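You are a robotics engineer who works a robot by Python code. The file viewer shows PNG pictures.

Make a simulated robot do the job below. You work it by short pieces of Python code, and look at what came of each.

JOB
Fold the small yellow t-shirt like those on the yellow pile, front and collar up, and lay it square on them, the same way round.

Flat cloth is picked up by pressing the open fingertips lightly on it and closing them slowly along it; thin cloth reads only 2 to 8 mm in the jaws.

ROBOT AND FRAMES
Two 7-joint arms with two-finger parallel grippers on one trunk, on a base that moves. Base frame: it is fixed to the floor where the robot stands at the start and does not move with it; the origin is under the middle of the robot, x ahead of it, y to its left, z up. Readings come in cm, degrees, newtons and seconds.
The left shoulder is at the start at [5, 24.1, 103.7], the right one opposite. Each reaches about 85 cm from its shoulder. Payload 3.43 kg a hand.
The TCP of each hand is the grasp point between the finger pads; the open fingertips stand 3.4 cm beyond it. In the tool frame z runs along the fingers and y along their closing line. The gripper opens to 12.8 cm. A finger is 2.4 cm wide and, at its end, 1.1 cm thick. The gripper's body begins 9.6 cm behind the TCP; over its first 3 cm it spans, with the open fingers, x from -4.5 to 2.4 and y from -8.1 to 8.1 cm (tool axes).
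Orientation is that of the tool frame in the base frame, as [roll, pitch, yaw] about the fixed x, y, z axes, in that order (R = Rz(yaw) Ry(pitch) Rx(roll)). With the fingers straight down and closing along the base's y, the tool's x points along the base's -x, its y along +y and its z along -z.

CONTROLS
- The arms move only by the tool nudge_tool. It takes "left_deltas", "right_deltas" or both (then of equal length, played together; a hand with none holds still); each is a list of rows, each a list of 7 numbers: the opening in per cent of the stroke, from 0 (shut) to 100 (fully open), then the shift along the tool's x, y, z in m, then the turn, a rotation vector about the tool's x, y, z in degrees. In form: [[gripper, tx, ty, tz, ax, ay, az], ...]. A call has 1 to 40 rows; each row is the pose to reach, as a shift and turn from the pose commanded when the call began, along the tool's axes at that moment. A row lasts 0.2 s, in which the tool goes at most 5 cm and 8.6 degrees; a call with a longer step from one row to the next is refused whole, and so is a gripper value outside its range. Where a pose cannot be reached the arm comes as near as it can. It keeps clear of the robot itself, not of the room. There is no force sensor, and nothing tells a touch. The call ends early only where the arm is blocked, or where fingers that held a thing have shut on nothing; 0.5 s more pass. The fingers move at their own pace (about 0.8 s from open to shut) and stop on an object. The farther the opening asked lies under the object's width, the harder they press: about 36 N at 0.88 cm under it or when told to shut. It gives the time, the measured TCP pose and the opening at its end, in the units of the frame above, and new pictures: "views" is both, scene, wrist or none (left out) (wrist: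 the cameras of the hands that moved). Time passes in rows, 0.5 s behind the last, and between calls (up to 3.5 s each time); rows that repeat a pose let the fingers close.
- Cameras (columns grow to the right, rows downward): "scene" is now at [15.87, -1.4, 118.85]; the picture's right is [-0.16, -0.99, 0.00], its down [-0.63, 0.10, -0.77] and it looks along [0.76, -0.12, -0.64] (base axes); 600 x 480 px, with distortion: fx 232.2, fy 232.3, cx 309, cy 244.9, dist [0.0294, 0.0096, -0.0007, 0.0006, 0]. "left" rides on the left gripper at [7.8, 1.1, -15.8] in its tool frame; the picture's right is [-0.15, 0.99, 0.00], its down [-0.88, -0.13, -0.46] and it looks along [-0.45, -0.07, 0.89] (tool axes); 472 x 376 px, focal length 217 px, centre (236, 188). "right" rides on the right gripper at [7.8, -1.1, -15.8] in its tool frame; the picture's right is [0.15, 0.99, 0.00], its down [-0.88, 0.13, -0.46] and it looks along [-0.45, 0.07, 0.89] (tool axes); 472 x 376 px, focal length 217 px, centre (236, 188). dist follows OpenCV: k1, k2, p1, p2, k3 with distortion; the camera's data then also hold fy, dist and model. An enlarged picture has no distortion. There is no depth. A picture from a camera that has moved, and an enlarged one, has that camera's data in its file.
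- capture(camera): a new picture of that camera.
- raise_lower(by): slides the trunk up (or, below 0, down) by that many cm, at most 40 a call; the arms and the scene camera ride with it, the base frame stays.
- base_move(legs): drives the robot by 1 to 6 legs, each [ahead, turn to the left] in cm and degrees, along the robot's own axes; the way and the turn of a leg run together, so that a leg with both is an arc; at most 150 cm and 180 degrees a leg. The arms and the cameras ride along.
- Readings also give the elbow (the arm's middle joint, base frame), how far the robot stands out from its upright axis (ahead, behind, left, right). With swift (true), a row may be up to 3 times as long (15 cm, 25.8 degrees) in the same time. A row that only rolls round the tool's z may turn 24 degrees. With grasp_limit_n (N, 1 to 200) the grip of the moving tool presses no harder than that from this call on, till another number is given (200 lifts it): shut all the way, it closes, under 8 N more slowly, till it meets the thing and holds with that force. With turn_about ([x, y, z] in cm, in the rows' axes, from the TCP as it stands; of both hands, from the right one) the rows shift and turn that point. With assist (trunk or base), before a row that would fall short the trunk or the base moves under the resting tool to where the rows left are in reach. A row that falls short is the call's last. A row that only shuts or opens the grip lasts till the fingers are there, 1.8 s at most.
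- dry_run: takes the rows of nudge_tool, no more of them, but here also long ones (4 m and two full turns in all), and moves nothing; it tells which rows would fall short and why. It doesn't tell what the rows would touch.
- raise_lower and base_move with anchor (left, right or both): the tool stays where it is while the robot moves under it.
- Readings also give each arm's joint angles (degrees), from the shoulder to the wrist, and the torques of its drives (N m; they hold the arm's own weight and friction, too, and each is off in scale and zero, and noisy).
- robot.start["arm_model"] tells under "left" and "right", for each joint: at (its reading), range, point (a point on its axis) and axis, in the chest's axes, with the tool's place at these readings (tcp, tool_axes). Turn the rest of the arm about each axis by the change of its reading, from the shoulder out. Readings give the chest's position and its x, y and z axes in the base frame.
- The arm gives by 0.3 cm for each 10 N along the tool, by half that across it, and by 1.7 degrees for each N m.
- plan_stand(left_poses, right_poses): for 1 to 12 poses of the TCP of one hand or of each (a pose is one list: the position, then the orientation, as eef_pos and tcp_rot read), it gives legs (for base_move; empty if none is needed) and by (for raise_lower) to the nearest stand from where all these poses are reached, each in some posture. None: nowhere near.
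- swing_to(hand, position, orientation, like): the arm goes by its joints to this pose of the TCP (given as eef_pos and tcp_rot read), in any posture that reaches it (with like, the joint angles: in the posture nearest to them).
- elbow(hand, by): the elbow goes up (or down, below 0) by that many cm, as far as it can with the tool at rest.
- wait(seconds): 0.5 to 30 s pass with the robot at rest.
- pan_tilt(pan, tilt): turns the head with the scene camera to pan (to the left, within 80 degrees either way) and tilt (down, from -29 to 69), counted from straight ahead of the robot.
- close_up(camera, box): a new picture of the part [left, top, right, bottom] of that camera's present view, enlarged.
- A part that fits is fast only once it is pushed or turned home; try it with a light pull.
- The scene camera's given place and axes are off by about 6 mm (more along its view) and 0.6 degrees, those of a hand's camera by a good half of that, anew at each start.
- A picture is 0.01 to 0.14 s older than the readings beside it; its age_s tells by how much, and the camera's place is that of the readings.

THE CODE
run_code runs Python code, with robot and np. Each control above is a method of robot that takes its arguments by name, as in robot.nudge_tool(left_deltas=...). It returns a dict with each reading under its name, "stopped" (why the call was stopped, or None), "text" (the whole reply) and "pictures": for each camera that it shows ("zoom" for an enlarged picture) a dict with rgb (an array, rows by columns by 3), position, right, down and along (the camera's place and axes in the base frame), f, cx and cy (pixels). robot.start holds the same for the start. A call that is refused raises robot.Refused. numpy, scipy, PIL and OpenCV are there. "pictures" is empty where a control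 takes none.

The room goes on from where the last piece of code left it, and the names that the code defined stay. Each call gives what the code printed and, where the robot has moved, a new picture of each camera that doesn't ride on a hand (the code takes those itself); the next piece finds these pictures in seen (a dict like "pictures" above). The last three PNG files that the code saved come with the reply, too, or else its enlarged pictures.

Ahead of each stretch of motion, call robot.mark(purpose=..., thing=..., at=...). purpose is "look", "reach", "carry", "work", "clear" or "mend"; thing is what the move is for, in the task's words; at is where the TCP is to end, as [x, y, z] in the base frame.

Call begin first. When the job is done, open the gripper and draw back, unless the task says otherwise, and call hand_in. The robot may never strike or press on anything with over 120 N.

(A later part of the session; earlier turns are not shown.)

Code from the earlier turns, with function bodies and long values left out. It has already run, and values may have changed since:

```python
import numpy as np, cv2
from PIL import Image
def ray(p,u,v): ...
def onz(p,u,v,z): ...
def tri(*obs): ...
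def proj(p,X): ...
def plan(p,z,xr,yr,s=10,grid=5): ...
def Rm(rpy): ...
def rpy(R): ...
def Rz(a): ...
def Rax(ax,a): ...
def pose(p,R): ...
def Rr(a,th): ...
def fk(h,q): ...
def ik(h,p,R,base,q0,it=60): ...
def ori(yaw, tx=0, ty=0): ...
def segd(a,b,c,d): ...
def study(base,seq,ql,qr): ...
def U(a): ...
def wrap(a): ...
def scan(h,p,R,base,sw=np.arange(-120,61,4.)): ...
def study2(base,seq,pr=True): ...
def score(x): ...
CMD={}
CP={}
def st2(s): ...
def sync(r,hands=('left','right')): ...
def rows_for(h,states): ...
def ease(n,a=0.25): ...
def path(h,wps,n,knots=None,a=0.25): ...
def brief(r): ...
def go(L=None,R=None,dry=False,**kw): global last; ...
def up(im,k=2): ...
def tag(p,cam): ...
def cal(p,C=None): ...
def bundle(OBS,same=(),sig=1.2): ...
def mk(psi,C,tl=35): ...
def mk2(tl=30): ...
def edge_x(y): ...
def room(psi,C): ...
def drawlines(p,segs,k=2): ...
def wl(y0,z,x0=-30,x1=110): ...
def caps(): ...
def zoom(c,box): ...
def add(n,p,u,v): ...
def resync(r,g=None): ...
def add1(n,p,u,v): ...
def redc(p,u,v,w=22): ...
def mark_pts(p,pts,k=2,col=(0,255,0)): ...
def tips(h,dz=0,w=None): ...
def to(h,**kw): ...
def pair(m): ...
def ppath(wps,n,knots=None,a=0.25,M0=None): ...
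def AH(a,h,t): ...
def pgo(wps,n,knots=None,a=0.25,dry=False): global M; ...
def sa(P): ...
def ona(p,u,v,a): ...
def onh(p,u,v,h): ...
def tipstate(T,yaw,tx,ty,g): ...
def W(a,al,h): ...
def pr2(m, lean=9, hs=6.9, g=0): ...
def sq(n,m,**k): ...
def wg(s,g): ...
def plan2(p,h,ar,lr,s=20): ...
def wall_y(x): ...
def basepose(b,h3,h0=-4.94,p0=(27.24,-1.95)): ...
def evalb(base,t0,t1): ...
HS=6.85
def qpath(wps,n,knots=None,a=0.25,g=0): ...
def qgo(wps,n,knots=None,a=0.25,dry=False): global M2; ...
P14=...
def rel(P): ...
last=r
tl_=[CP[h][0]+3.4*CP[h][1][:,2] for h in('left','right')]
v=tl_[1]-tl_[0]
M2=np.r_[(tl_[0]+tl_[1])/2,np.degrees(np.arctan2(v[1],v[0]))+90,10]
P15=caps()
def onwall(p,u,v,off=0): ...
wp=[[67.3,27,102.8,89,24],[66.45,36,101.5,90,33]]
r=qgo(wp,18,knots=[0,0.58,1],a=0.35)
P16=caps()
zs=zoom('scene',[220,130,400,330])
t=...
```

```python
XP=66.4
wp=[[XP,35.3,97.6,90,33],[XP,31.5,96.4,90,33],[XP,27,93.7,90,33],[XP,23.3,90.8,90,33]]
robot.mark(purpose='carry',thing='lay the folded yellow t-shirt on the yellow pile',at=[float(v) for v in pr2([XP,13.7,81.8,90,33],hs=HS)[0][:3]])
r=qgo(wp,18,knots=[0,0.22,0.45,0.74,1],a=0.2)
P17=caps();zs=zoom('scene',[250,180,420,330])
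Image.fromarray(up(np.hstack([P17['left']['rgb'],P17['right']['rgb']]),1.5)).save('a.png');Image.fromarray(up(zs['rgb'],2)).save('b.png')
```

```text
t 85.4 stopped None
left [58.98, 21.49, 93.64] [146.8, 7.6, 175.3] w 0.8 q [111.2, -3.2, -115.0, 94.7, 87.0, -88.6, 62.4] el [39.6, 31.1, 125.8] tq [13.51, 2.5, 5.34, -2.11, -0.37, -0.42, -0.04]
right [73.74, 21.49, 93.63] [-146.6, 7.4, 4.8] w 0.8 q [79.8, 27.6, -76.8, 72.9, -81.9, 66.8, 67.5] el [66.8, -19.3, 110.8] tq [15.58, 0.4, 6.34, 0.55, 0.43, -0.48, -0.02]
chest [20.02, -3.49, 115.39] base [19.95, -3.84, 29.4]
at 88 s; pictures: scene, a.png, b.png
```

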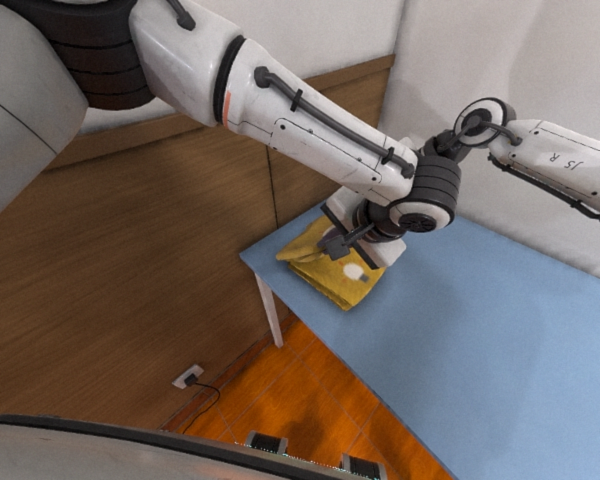

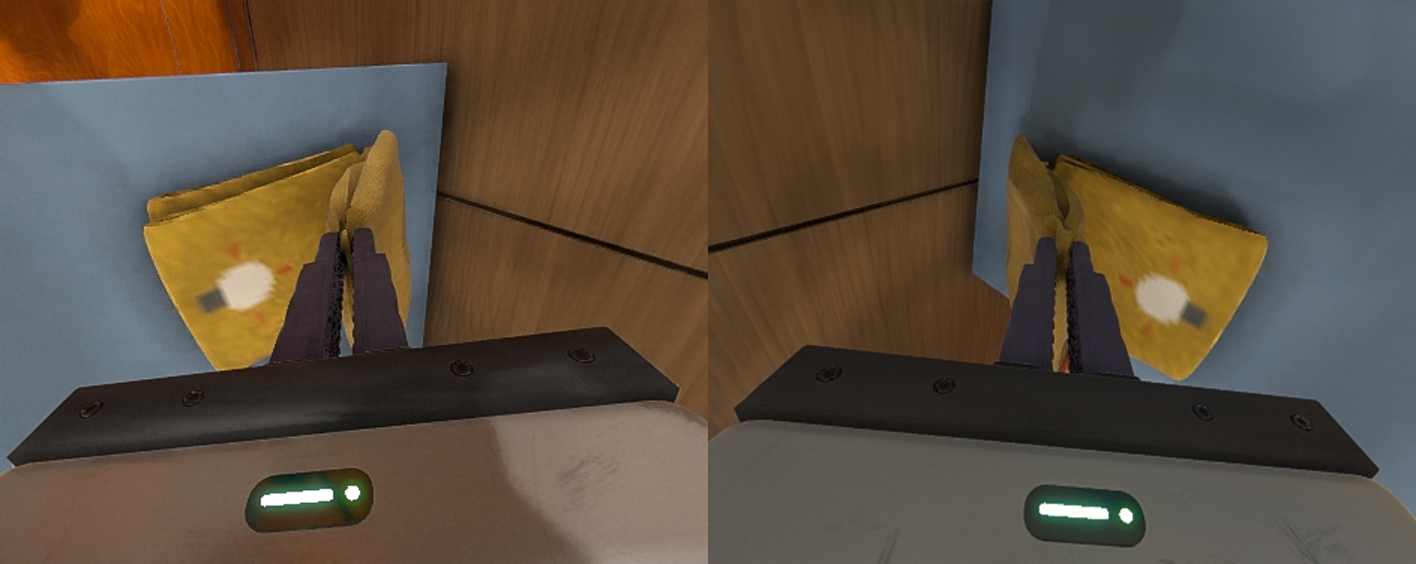

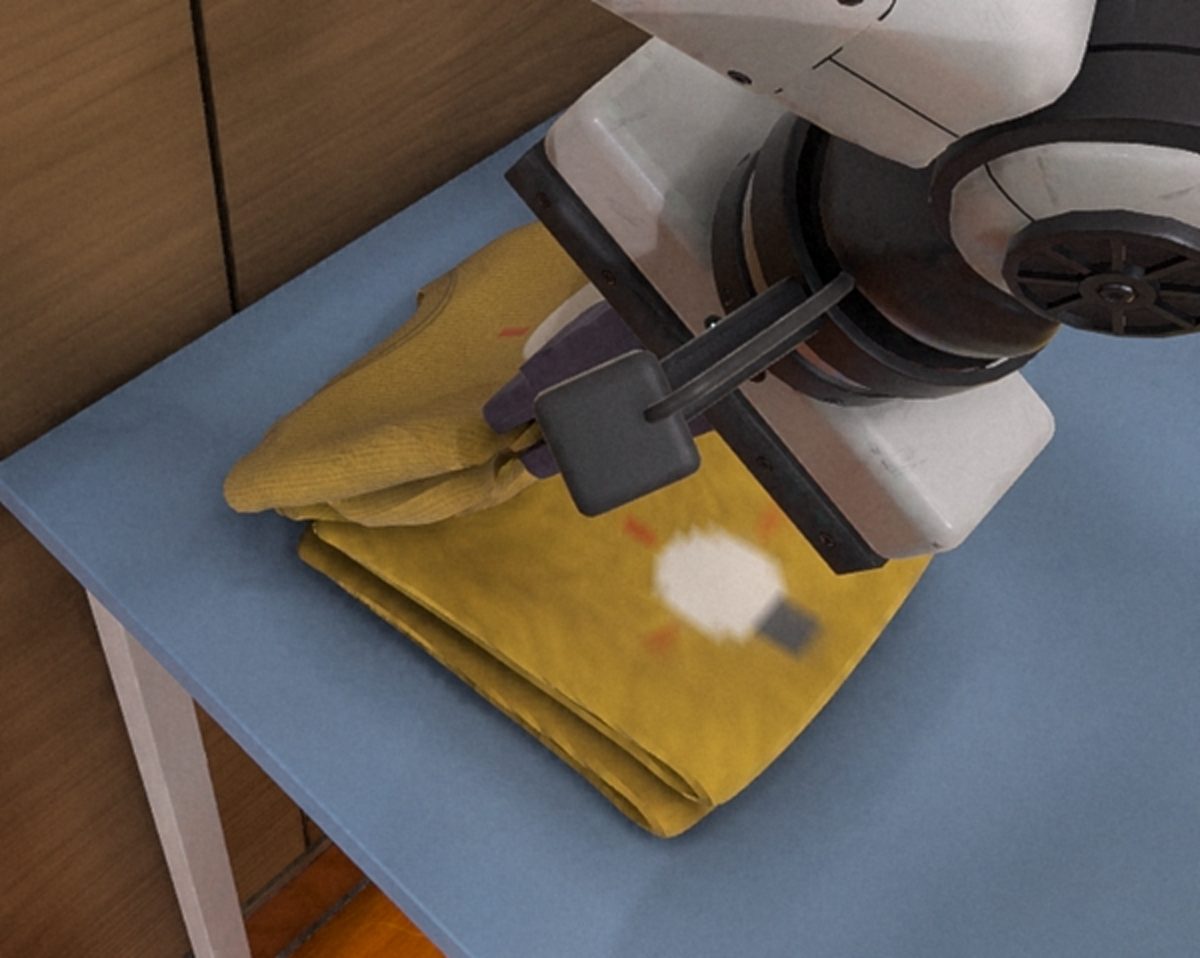

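```python
wp=[[XP,18.3,86.3,90,34],[XP,14.6,82.4,90,36]]
r_=qgo(wp,12,dry=True)
if 'every row' in r_['text']:
    r=qgo(wp,12,knots=[0,0.55,1],a=0.3)
    P18=caps();zs=zoom('scene',[260,200,420,328])
    Image.fromarray(up(np.hstack([P18['left']['rgb'],P18['right']['rgb']]),1.5)).save('a.png');Image.fromarray(up(zs['rgb'],2)).save('b.png')
    Image.fromarray(np.hstack([plan(cal(zs),81.3,(52,80),(7,40),s=16),plan(cal(P18['left']),81.3,(52,80),(7,40),s=16),plan(cal(P18['right']),81.3,(52,80),(7,40),s=16)])).save('c.png')
```

```text
every row is in reach
t 95.0 stopped None
left [59.02, 12.63, 85.16] [144.0, 7.3, 174.8] w 0.8 q [90.6, -17.9, -111.6, 81.1, 73.2, -98.9, 68.2] el [43.3, 24.4, 114.9] tq [12.38, 0.29, 5.59, -0.3, -0.31, -0.57, 0.06]
right [73.82, 12.68, 85.12] [-143.7, 7.6, 5.5] w 0.8 q [67.2, 43.1, -76.3, 84.6, -81.3, 57.6, 58.4] el [65.3, -28.3, 106.5] tq [13.14, 2.72, 6.51, 1.43, 0.47, -0.48, -0.02]
chest [20.02, -3.49, 115.32] base [19.95, -3.84, 29.4]
at 97 s; pictures: scene, a.png, b.png, c.png
```

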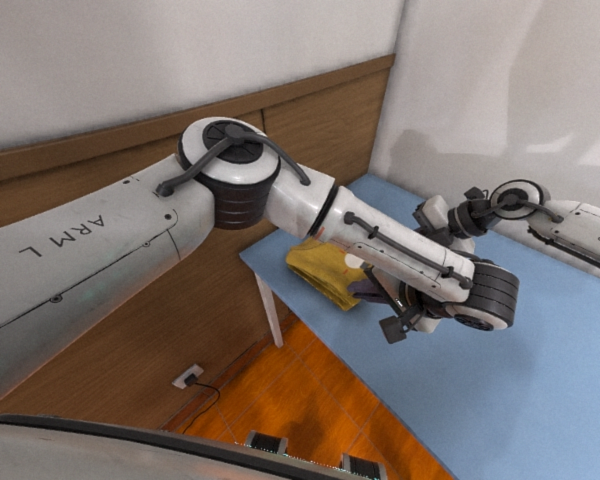

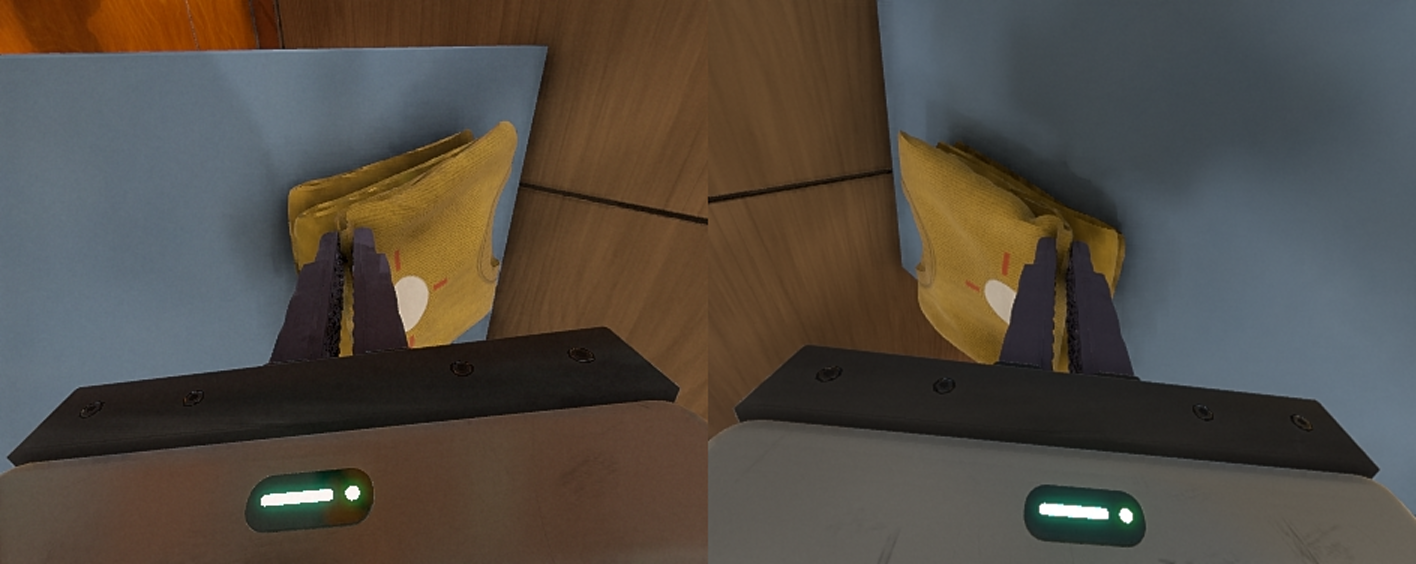

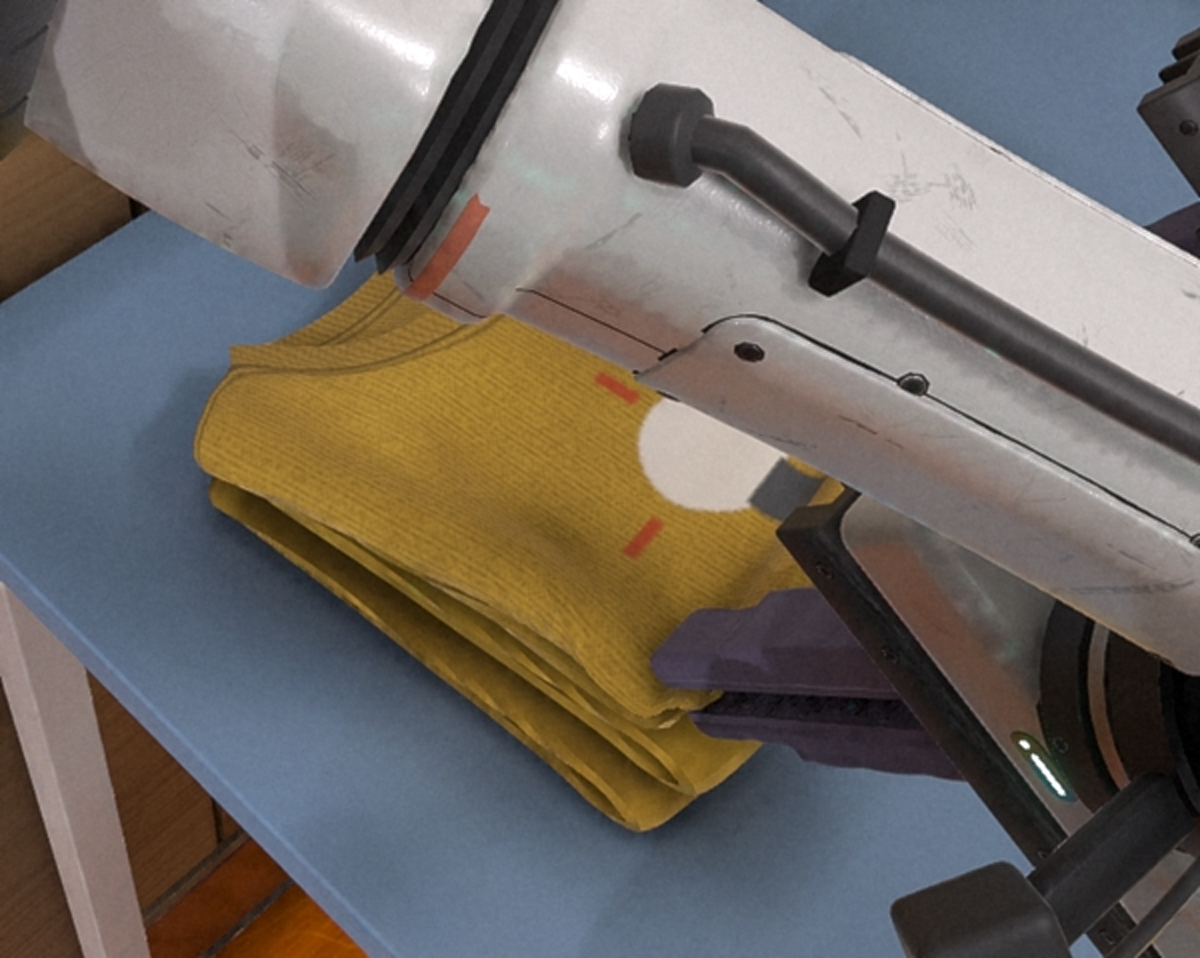

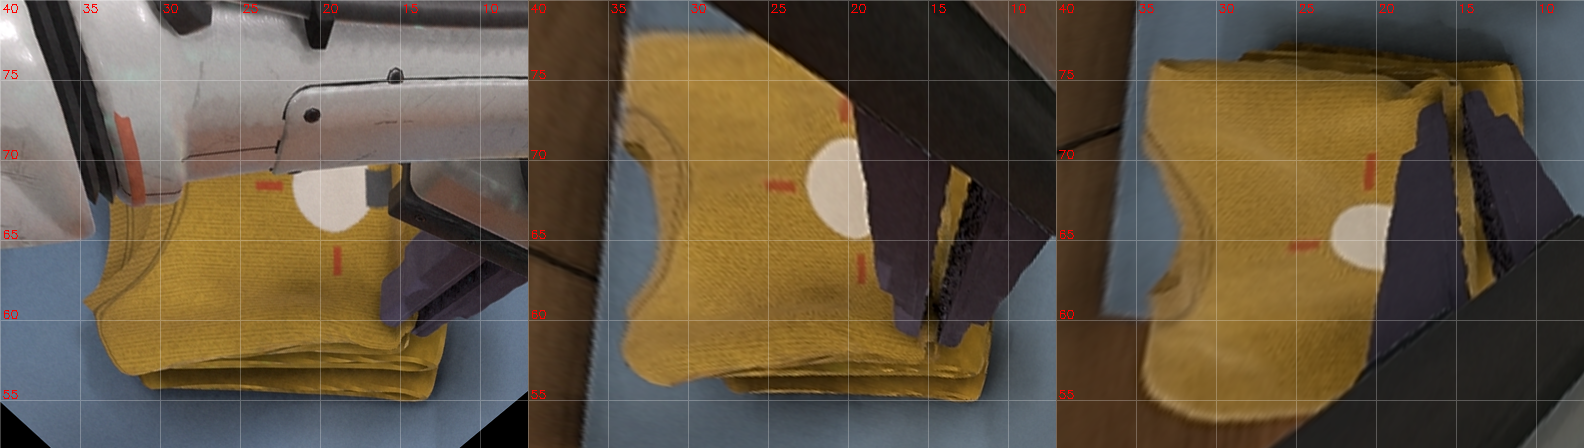

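```python
print('mT',tri((cal(zs),617/2,388/2),(cal(P18['left']),440/1.5,285/1.5),(cal(P18['right']),(973-708)/1.5,287/1.5)))
print('mA',tri((cal(zs),643/2,538/2),(cal(P18['left']),397/1.5,262/1.5)))
print('near sh',tri((cal(zs),198/2,462/2),(cal(P18['left']),506/1.5,121/1.5)))
print('pile corner',onz(cal(zs),643/2,830/2,76.3).round(1),onz(cal(zs),692/2,795/2,78.8).round(1))
a=zoom('left',[170,65,370,225]);b=zoom('right',[110,65,310,225])
Image.fromarray(up(a['rgb'],2)).save('a.png');Image.fromarray(up(b['rgb'],2)).save('b.png')
```

```text
mT (array([66.75, 22.33, 83.07]), [0.24, 0.18, 0.1])
mA (array([63.17, 18.79, 81.79]), [0.17, 0.17])
near sh (array([56.24, 31.87, 81.57]), [0.27, 0.27])
pile corner [57.6 14.1 76.3] [58.3 13.2 78.8]
at 102 s; pictures: a.png, b.png
```

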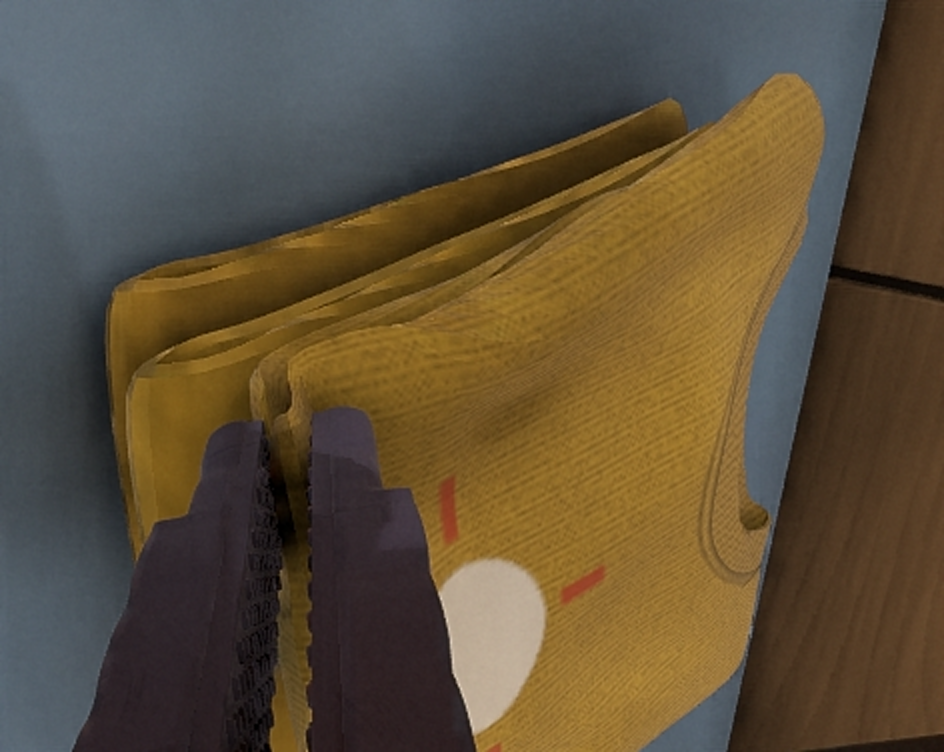

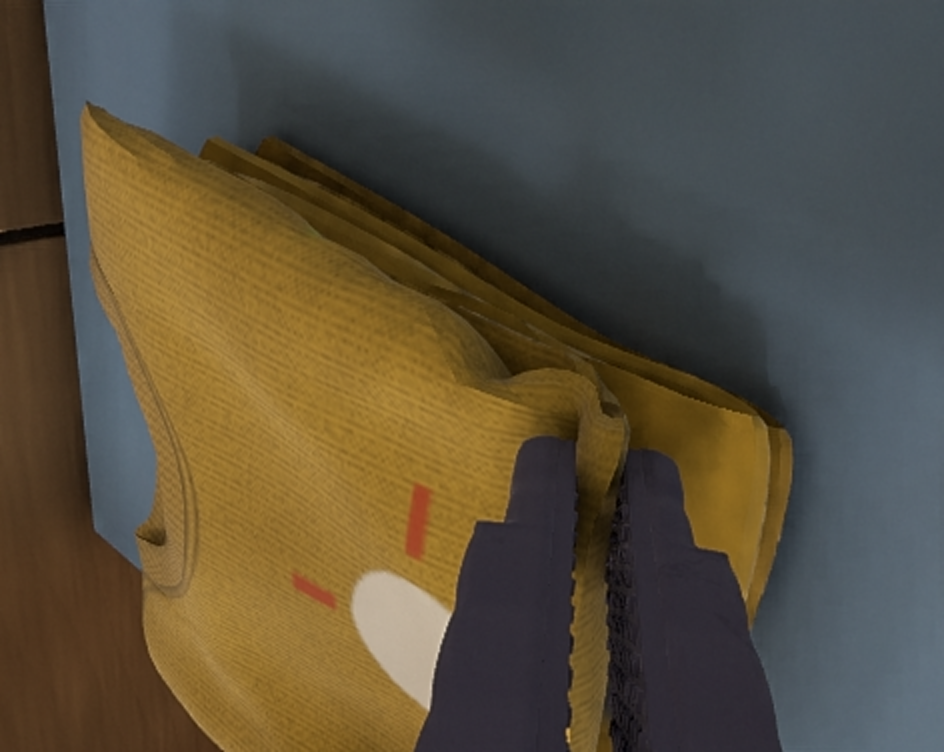

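```python
L1,R1,S_=qpath([[XP,13.8,81.6,90,36]],3,a=0.4)
L1=L1+[wg(L1[-1],2.4)];R1=R1+[wg(R1[-1],2.4)]
r_=go(L1,R1,dry=True)
if 'every row' in r_['text']:
    r=go(L1,R1);M2=S_[-1]
    P19=caps();zs=zoom('scene',[260,200,420,328])
    a=zoom('left',[170,65,370,225]);b=zoom('right',[110,65,310,225])
    Image.fromarray(up(np.hstack([a['rgb'],b['rgb']]),1.5)).save('a.png');Image.fromarray(up(zs['rgb'],1.5)).save('b.png')
```

```text
every row is in reach
t 108.0 stopped None
left [59.02, 11.8, 84.35] [143.6, 7.2, 174.7] w 2.41 q [83.9, -17.9, -107.5, 79.0, 65.7, -103.9, 66.4] el [43.1, 24.2, 111.8] tq [12.78, -0.27, 5.9, 0.22, -0.36, -0.57, -0.01]
right [73.79, 11.83, 84.29] [-143.5, 7.2, 5.5] w 2.39 q [65.8, 44.4, -76.3, 85.4, -81.5, 56.4, 57.2] el [65.1, -29.1, 106.2] tq [13.53, 2.78, 6.41, 1.63, 0.5, -0.49, 0.03]
chest [20.03, -3.5, 115.41] base [19.95, -3.84, 29.4]
at 111 s; pictures: scene, a.png, b.png
```

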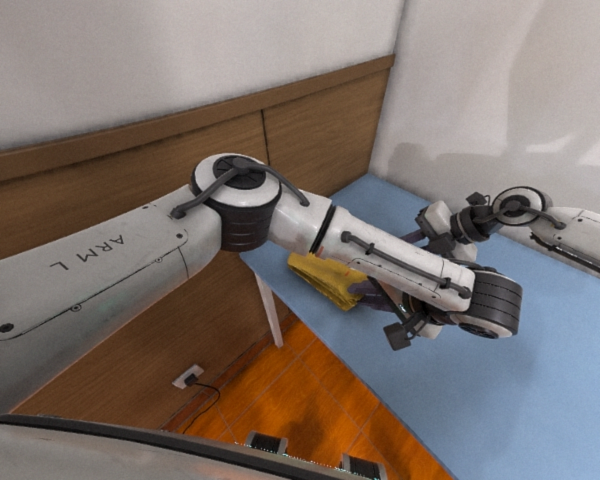

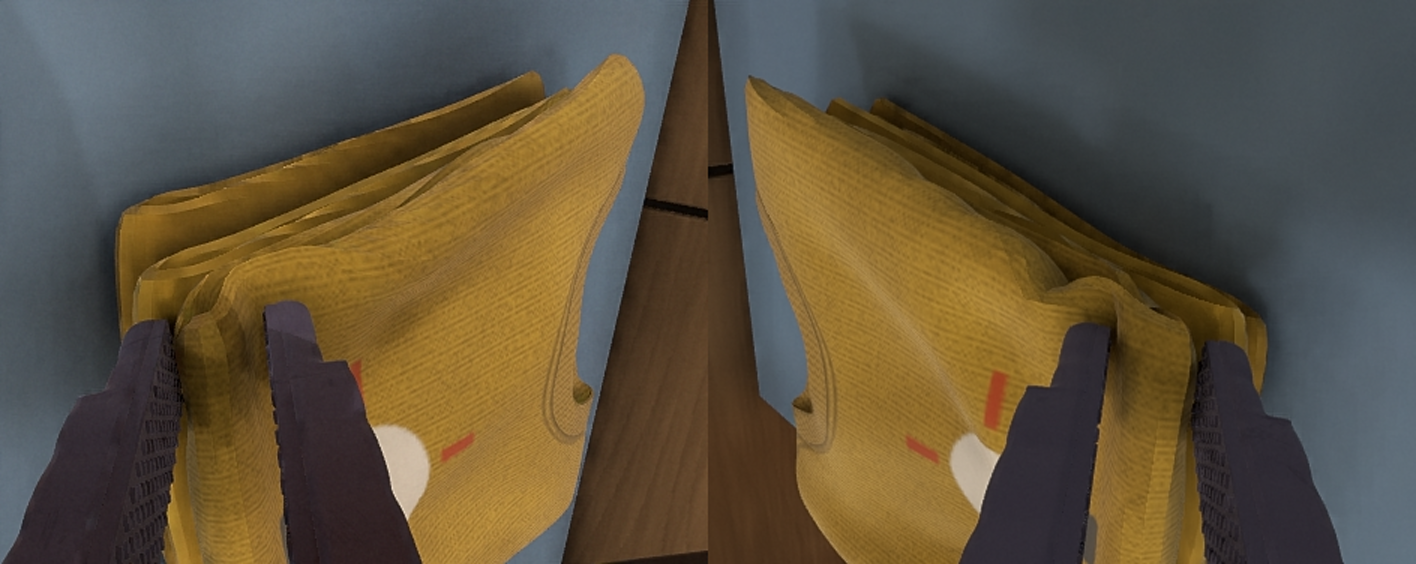

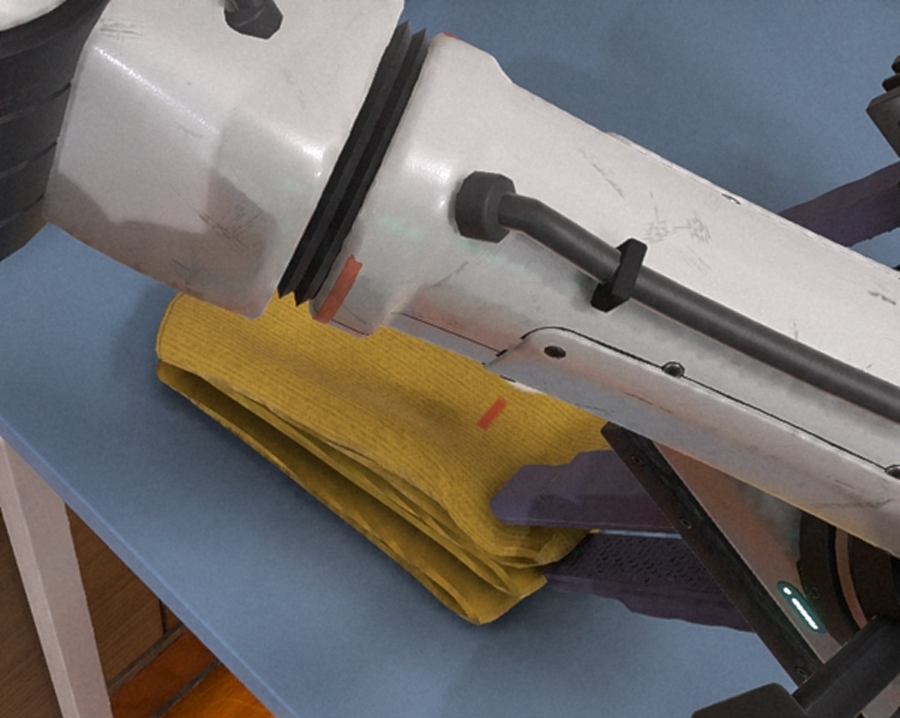

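```python
c1=pr2([XP,10.9,84.2,90,30],hs=HS,g=2.8);c2=pr2([XP,9,89.5,90,20],hs=HS,g=5)
fl=np.array([57,9,104,-3,4,4,12.8]);fr=np.array([70,-12,102,-185,-4,4,12.8])
print(CMD,c1)
Lp=path('left',[c1[0],c2[0],fl],18,knots=[0,0.17,0.38,1],a=0.25);Rp=path('right',[c1[1],c2[1],fr],18,knots=[0,0.17,0.38,1],a=0.25)
r_=go(Lp,Rp,dry=True)
if 'every row' in r_['text']:
    robot.mark(purpose='clear',thing='the folded yellow t-shirt on the yellow pile',at=[57,9,104])
    r=go(Lp,Rp)
    P20=caps();zs=zoom('scene',[275,205,405,320])
    Image.fromarray(up(np.hstack([P20['left']['rgb'],P20['right']['rgb']]),1.5)).save('a.png');Image.fromarray(up(zs['rgb'],2)).save('b.png')
```

```text
{'left': array([59.01812266, 11.82613476, 84.31679269, -5.31866758, 36.33815748,
        7.27075769,  2.4       ]), 'right': array([  73.78187734,   11.82613476,   84.31679269, -174.68133242,
        -36.33815748,    7.27075769,    2.4       ])} [array([59.01812275,  9.22092989, 87.10823489, -4.52792464, 30.30829163,
        7.78616284,  2.8       ]), array([  73.78187725,    9.22092989,   87.10823489, -175.47207536,
        -30.30829163,    7.78616284,    2.8       ])]
every row is in reach
t 117.5 stopped None
left [56.96, 9.0, 103.99] [176.1, 4.1, 177.0] w 12.58 q [101.7, -0.6, -79.9, 89.7, 96.2, -101.2, 59.1] el [40.0, 32.8, 121.9] tq [12.99, 1.21, 6.27, -1.25, -0.08, -0.02, 0.0]
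right [70.04, -12.0, 101.96] [-176.0, 3.8, -4.8] w 12.58 q [93.9, 69.6, -75.4, 111.7, -77.0, 103.4, 79.0] el [61.1, -40.6, 116.7] tq [9.03, -0.4, 5.58, -1.3, 0.2, -0.01, -0.02]
chest [20.03, -3.48, 115.29] base [19.95, -3.84, 29.4]
at 117 s; pictures: scene, a.png, b.png
```

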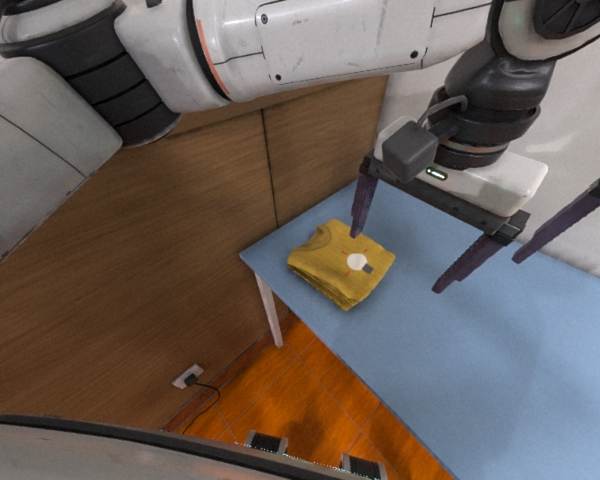

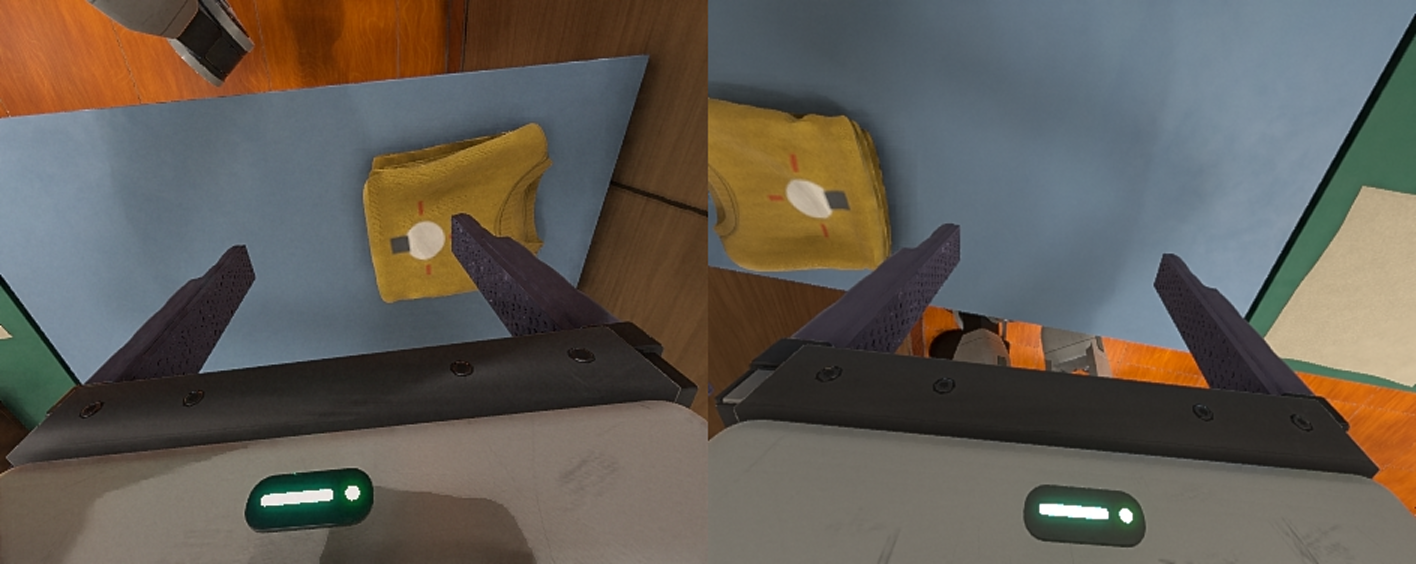

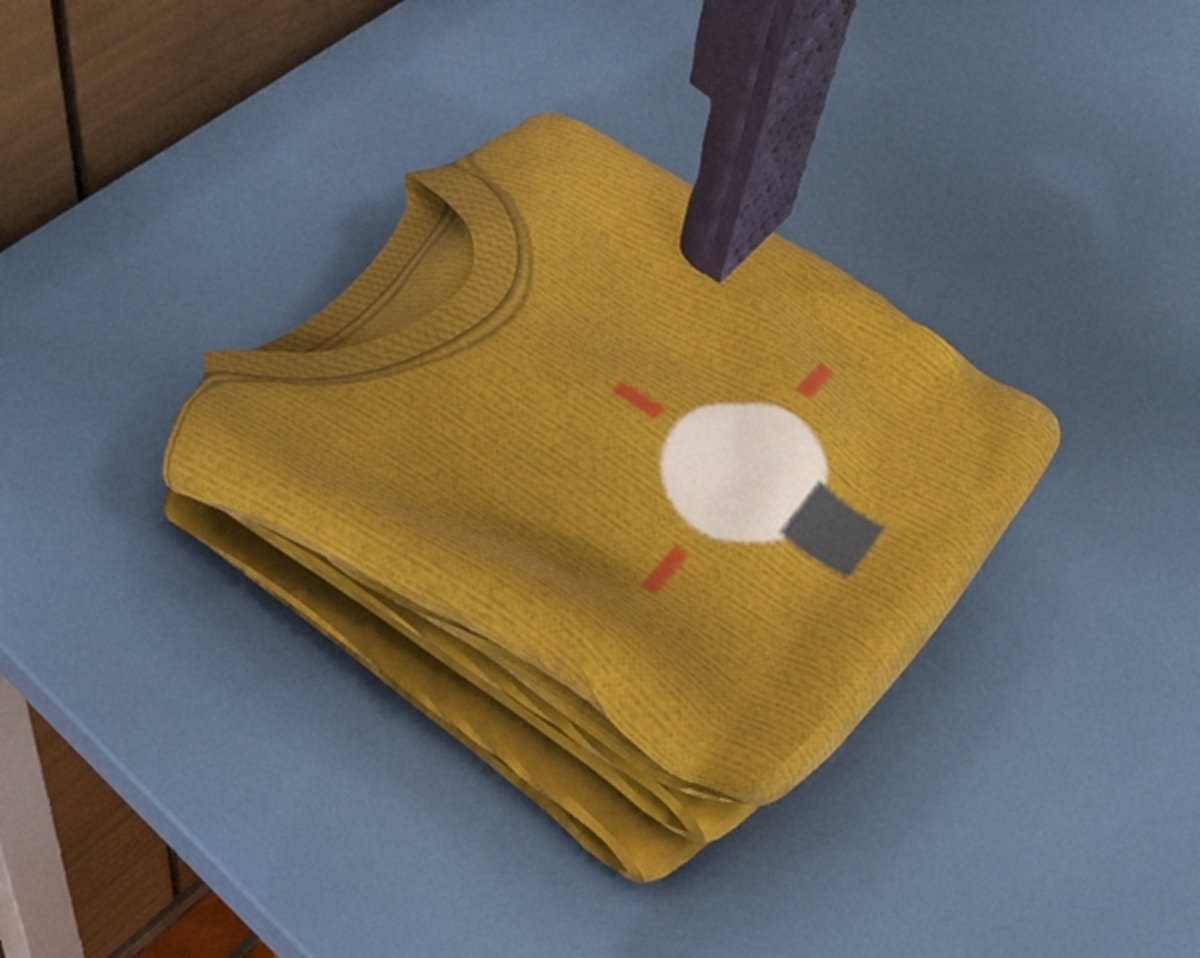

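```python
a=zoom('left',[225,65,400,215]);b=zoom('right',[0,50,165,195])
Lc,Rc,Sc=cal(P20['left']),cal(P20['right']),cal(zs)
def l_(u,v): return (Lc,u/1.5,v/1.5)
def r__(u,v): return (Rc,(u-708)/1.5,v/1.5)
def s_(u,v): return (Sc,u/2,v/2)
print('mT',tri(s_(638,400),r__(776,198)))
print('mA',tri(s_(664,570),l_(420,207),r__(825,230)))
print('mB',tri(s_(815,380),l_(429,270),r__(794,162)))
print('base',tri(s_(834,529),l_(400,245),r__(837,200)))
print('near peak',tri(s_(205,352),l_(552,162)))
print('far peak',tri(s_(406,174),l_(543,243)))
print('near sh',tri(s_(166,478),l_(538,124)))
print('far fold corner',tri(s_(1055,420),l_(385,301),r__(850,118)))
print('near fold corner',tri(s_(768,800),l_(366,180)))
def outl(im,s=20,xr=(52,80),yr=(7,38)):
    P=np.array([[57.6,12.5],[57.6,31.7],[61.3,33.8],[66.3,32.5],[71.1,33.8],[75.3,31.7],[75.1,12.7],[66.4,11.8]])
    cv2.polylines(im,[np.c_[(yr[1]-P[:,1])*s,(xr[1]-P[:,0])*s].astype(np.int32)],True,(0,255,0),1);return im
Image.fromarray(np.hstack([outl(plan(Sc,82,(52,80),(7,38),s=20)),outl(plan(cal(a),82,(52,80),(7,38),s=20))])).save('a.png')
Image.fromarray(up(np.hstack([a['rgb'][:370],b['rgb'][:370]]),1.6)).save('b.png')
```

```text
mT (array([66.8 , 21.58, 83.38]), [0.08, 0.08])
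mA (array([62.73, 17.92, 82.2 ]), [0.25, 0.28, 0.07])
mB (array([70.87, 18.03, 83.21]), [0.16, 0.16, 0.04])
base (array([66.83, 14.88, 82.63]), [0.18, 0.21, 0.05])
near peak (array([60.28, 33.05, 82.85]), [0.08, 0.08])
far peak (array([70.68, 33.4 , 82.51]), [0.1, 0.1])
near sh (array([55.82, 30.62, 83.24]), [0.08, 0.08])
far fold corner (array([75.44, 11.85, 81.6 ]), [0.29, 0.17, 0.18])
near fold corner (array([57.46, 11.77, 84.34]), [0.16, 0.16])
at 117 s; pictures: a.png, b.png
```

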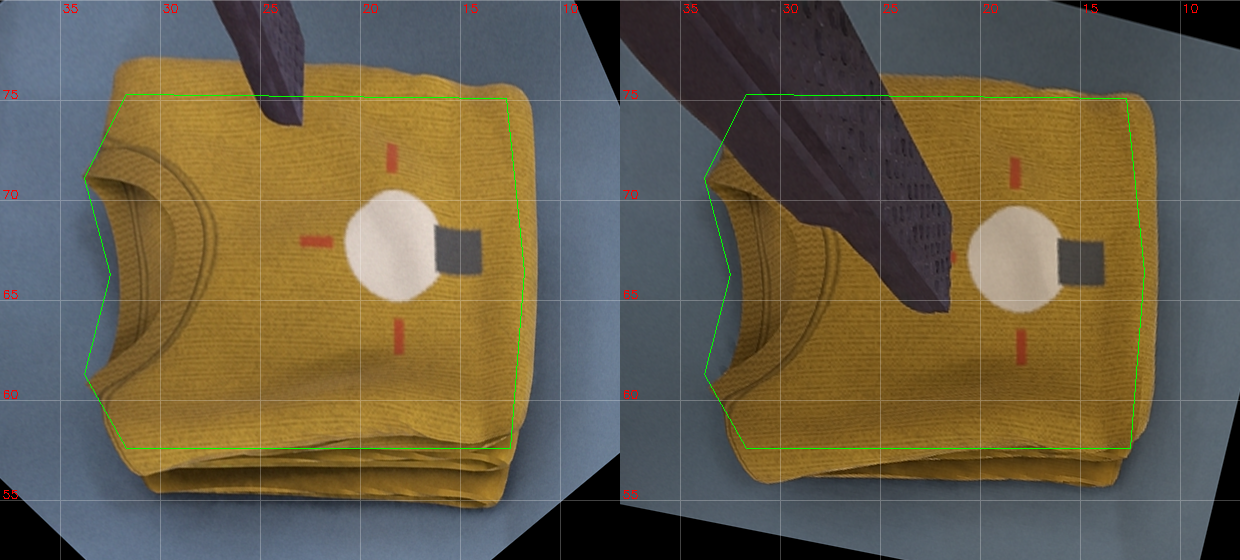

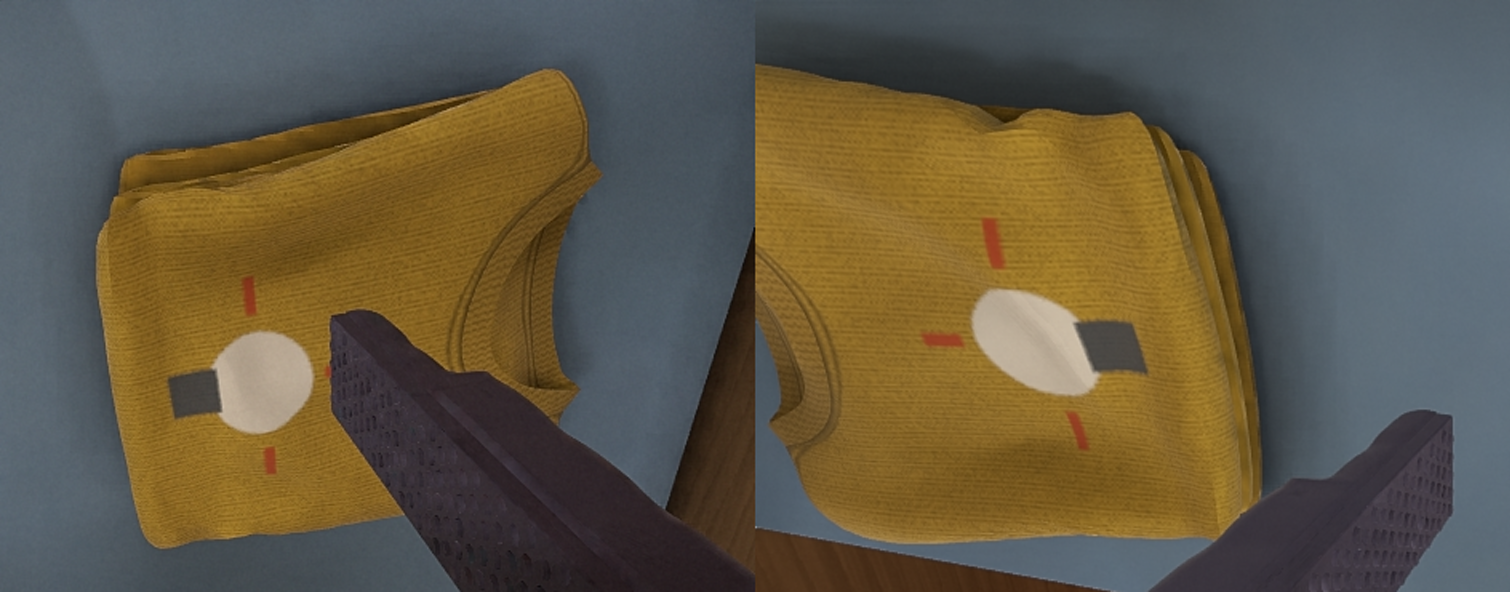

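Request:
hand_in()

```text
Handed in.
```

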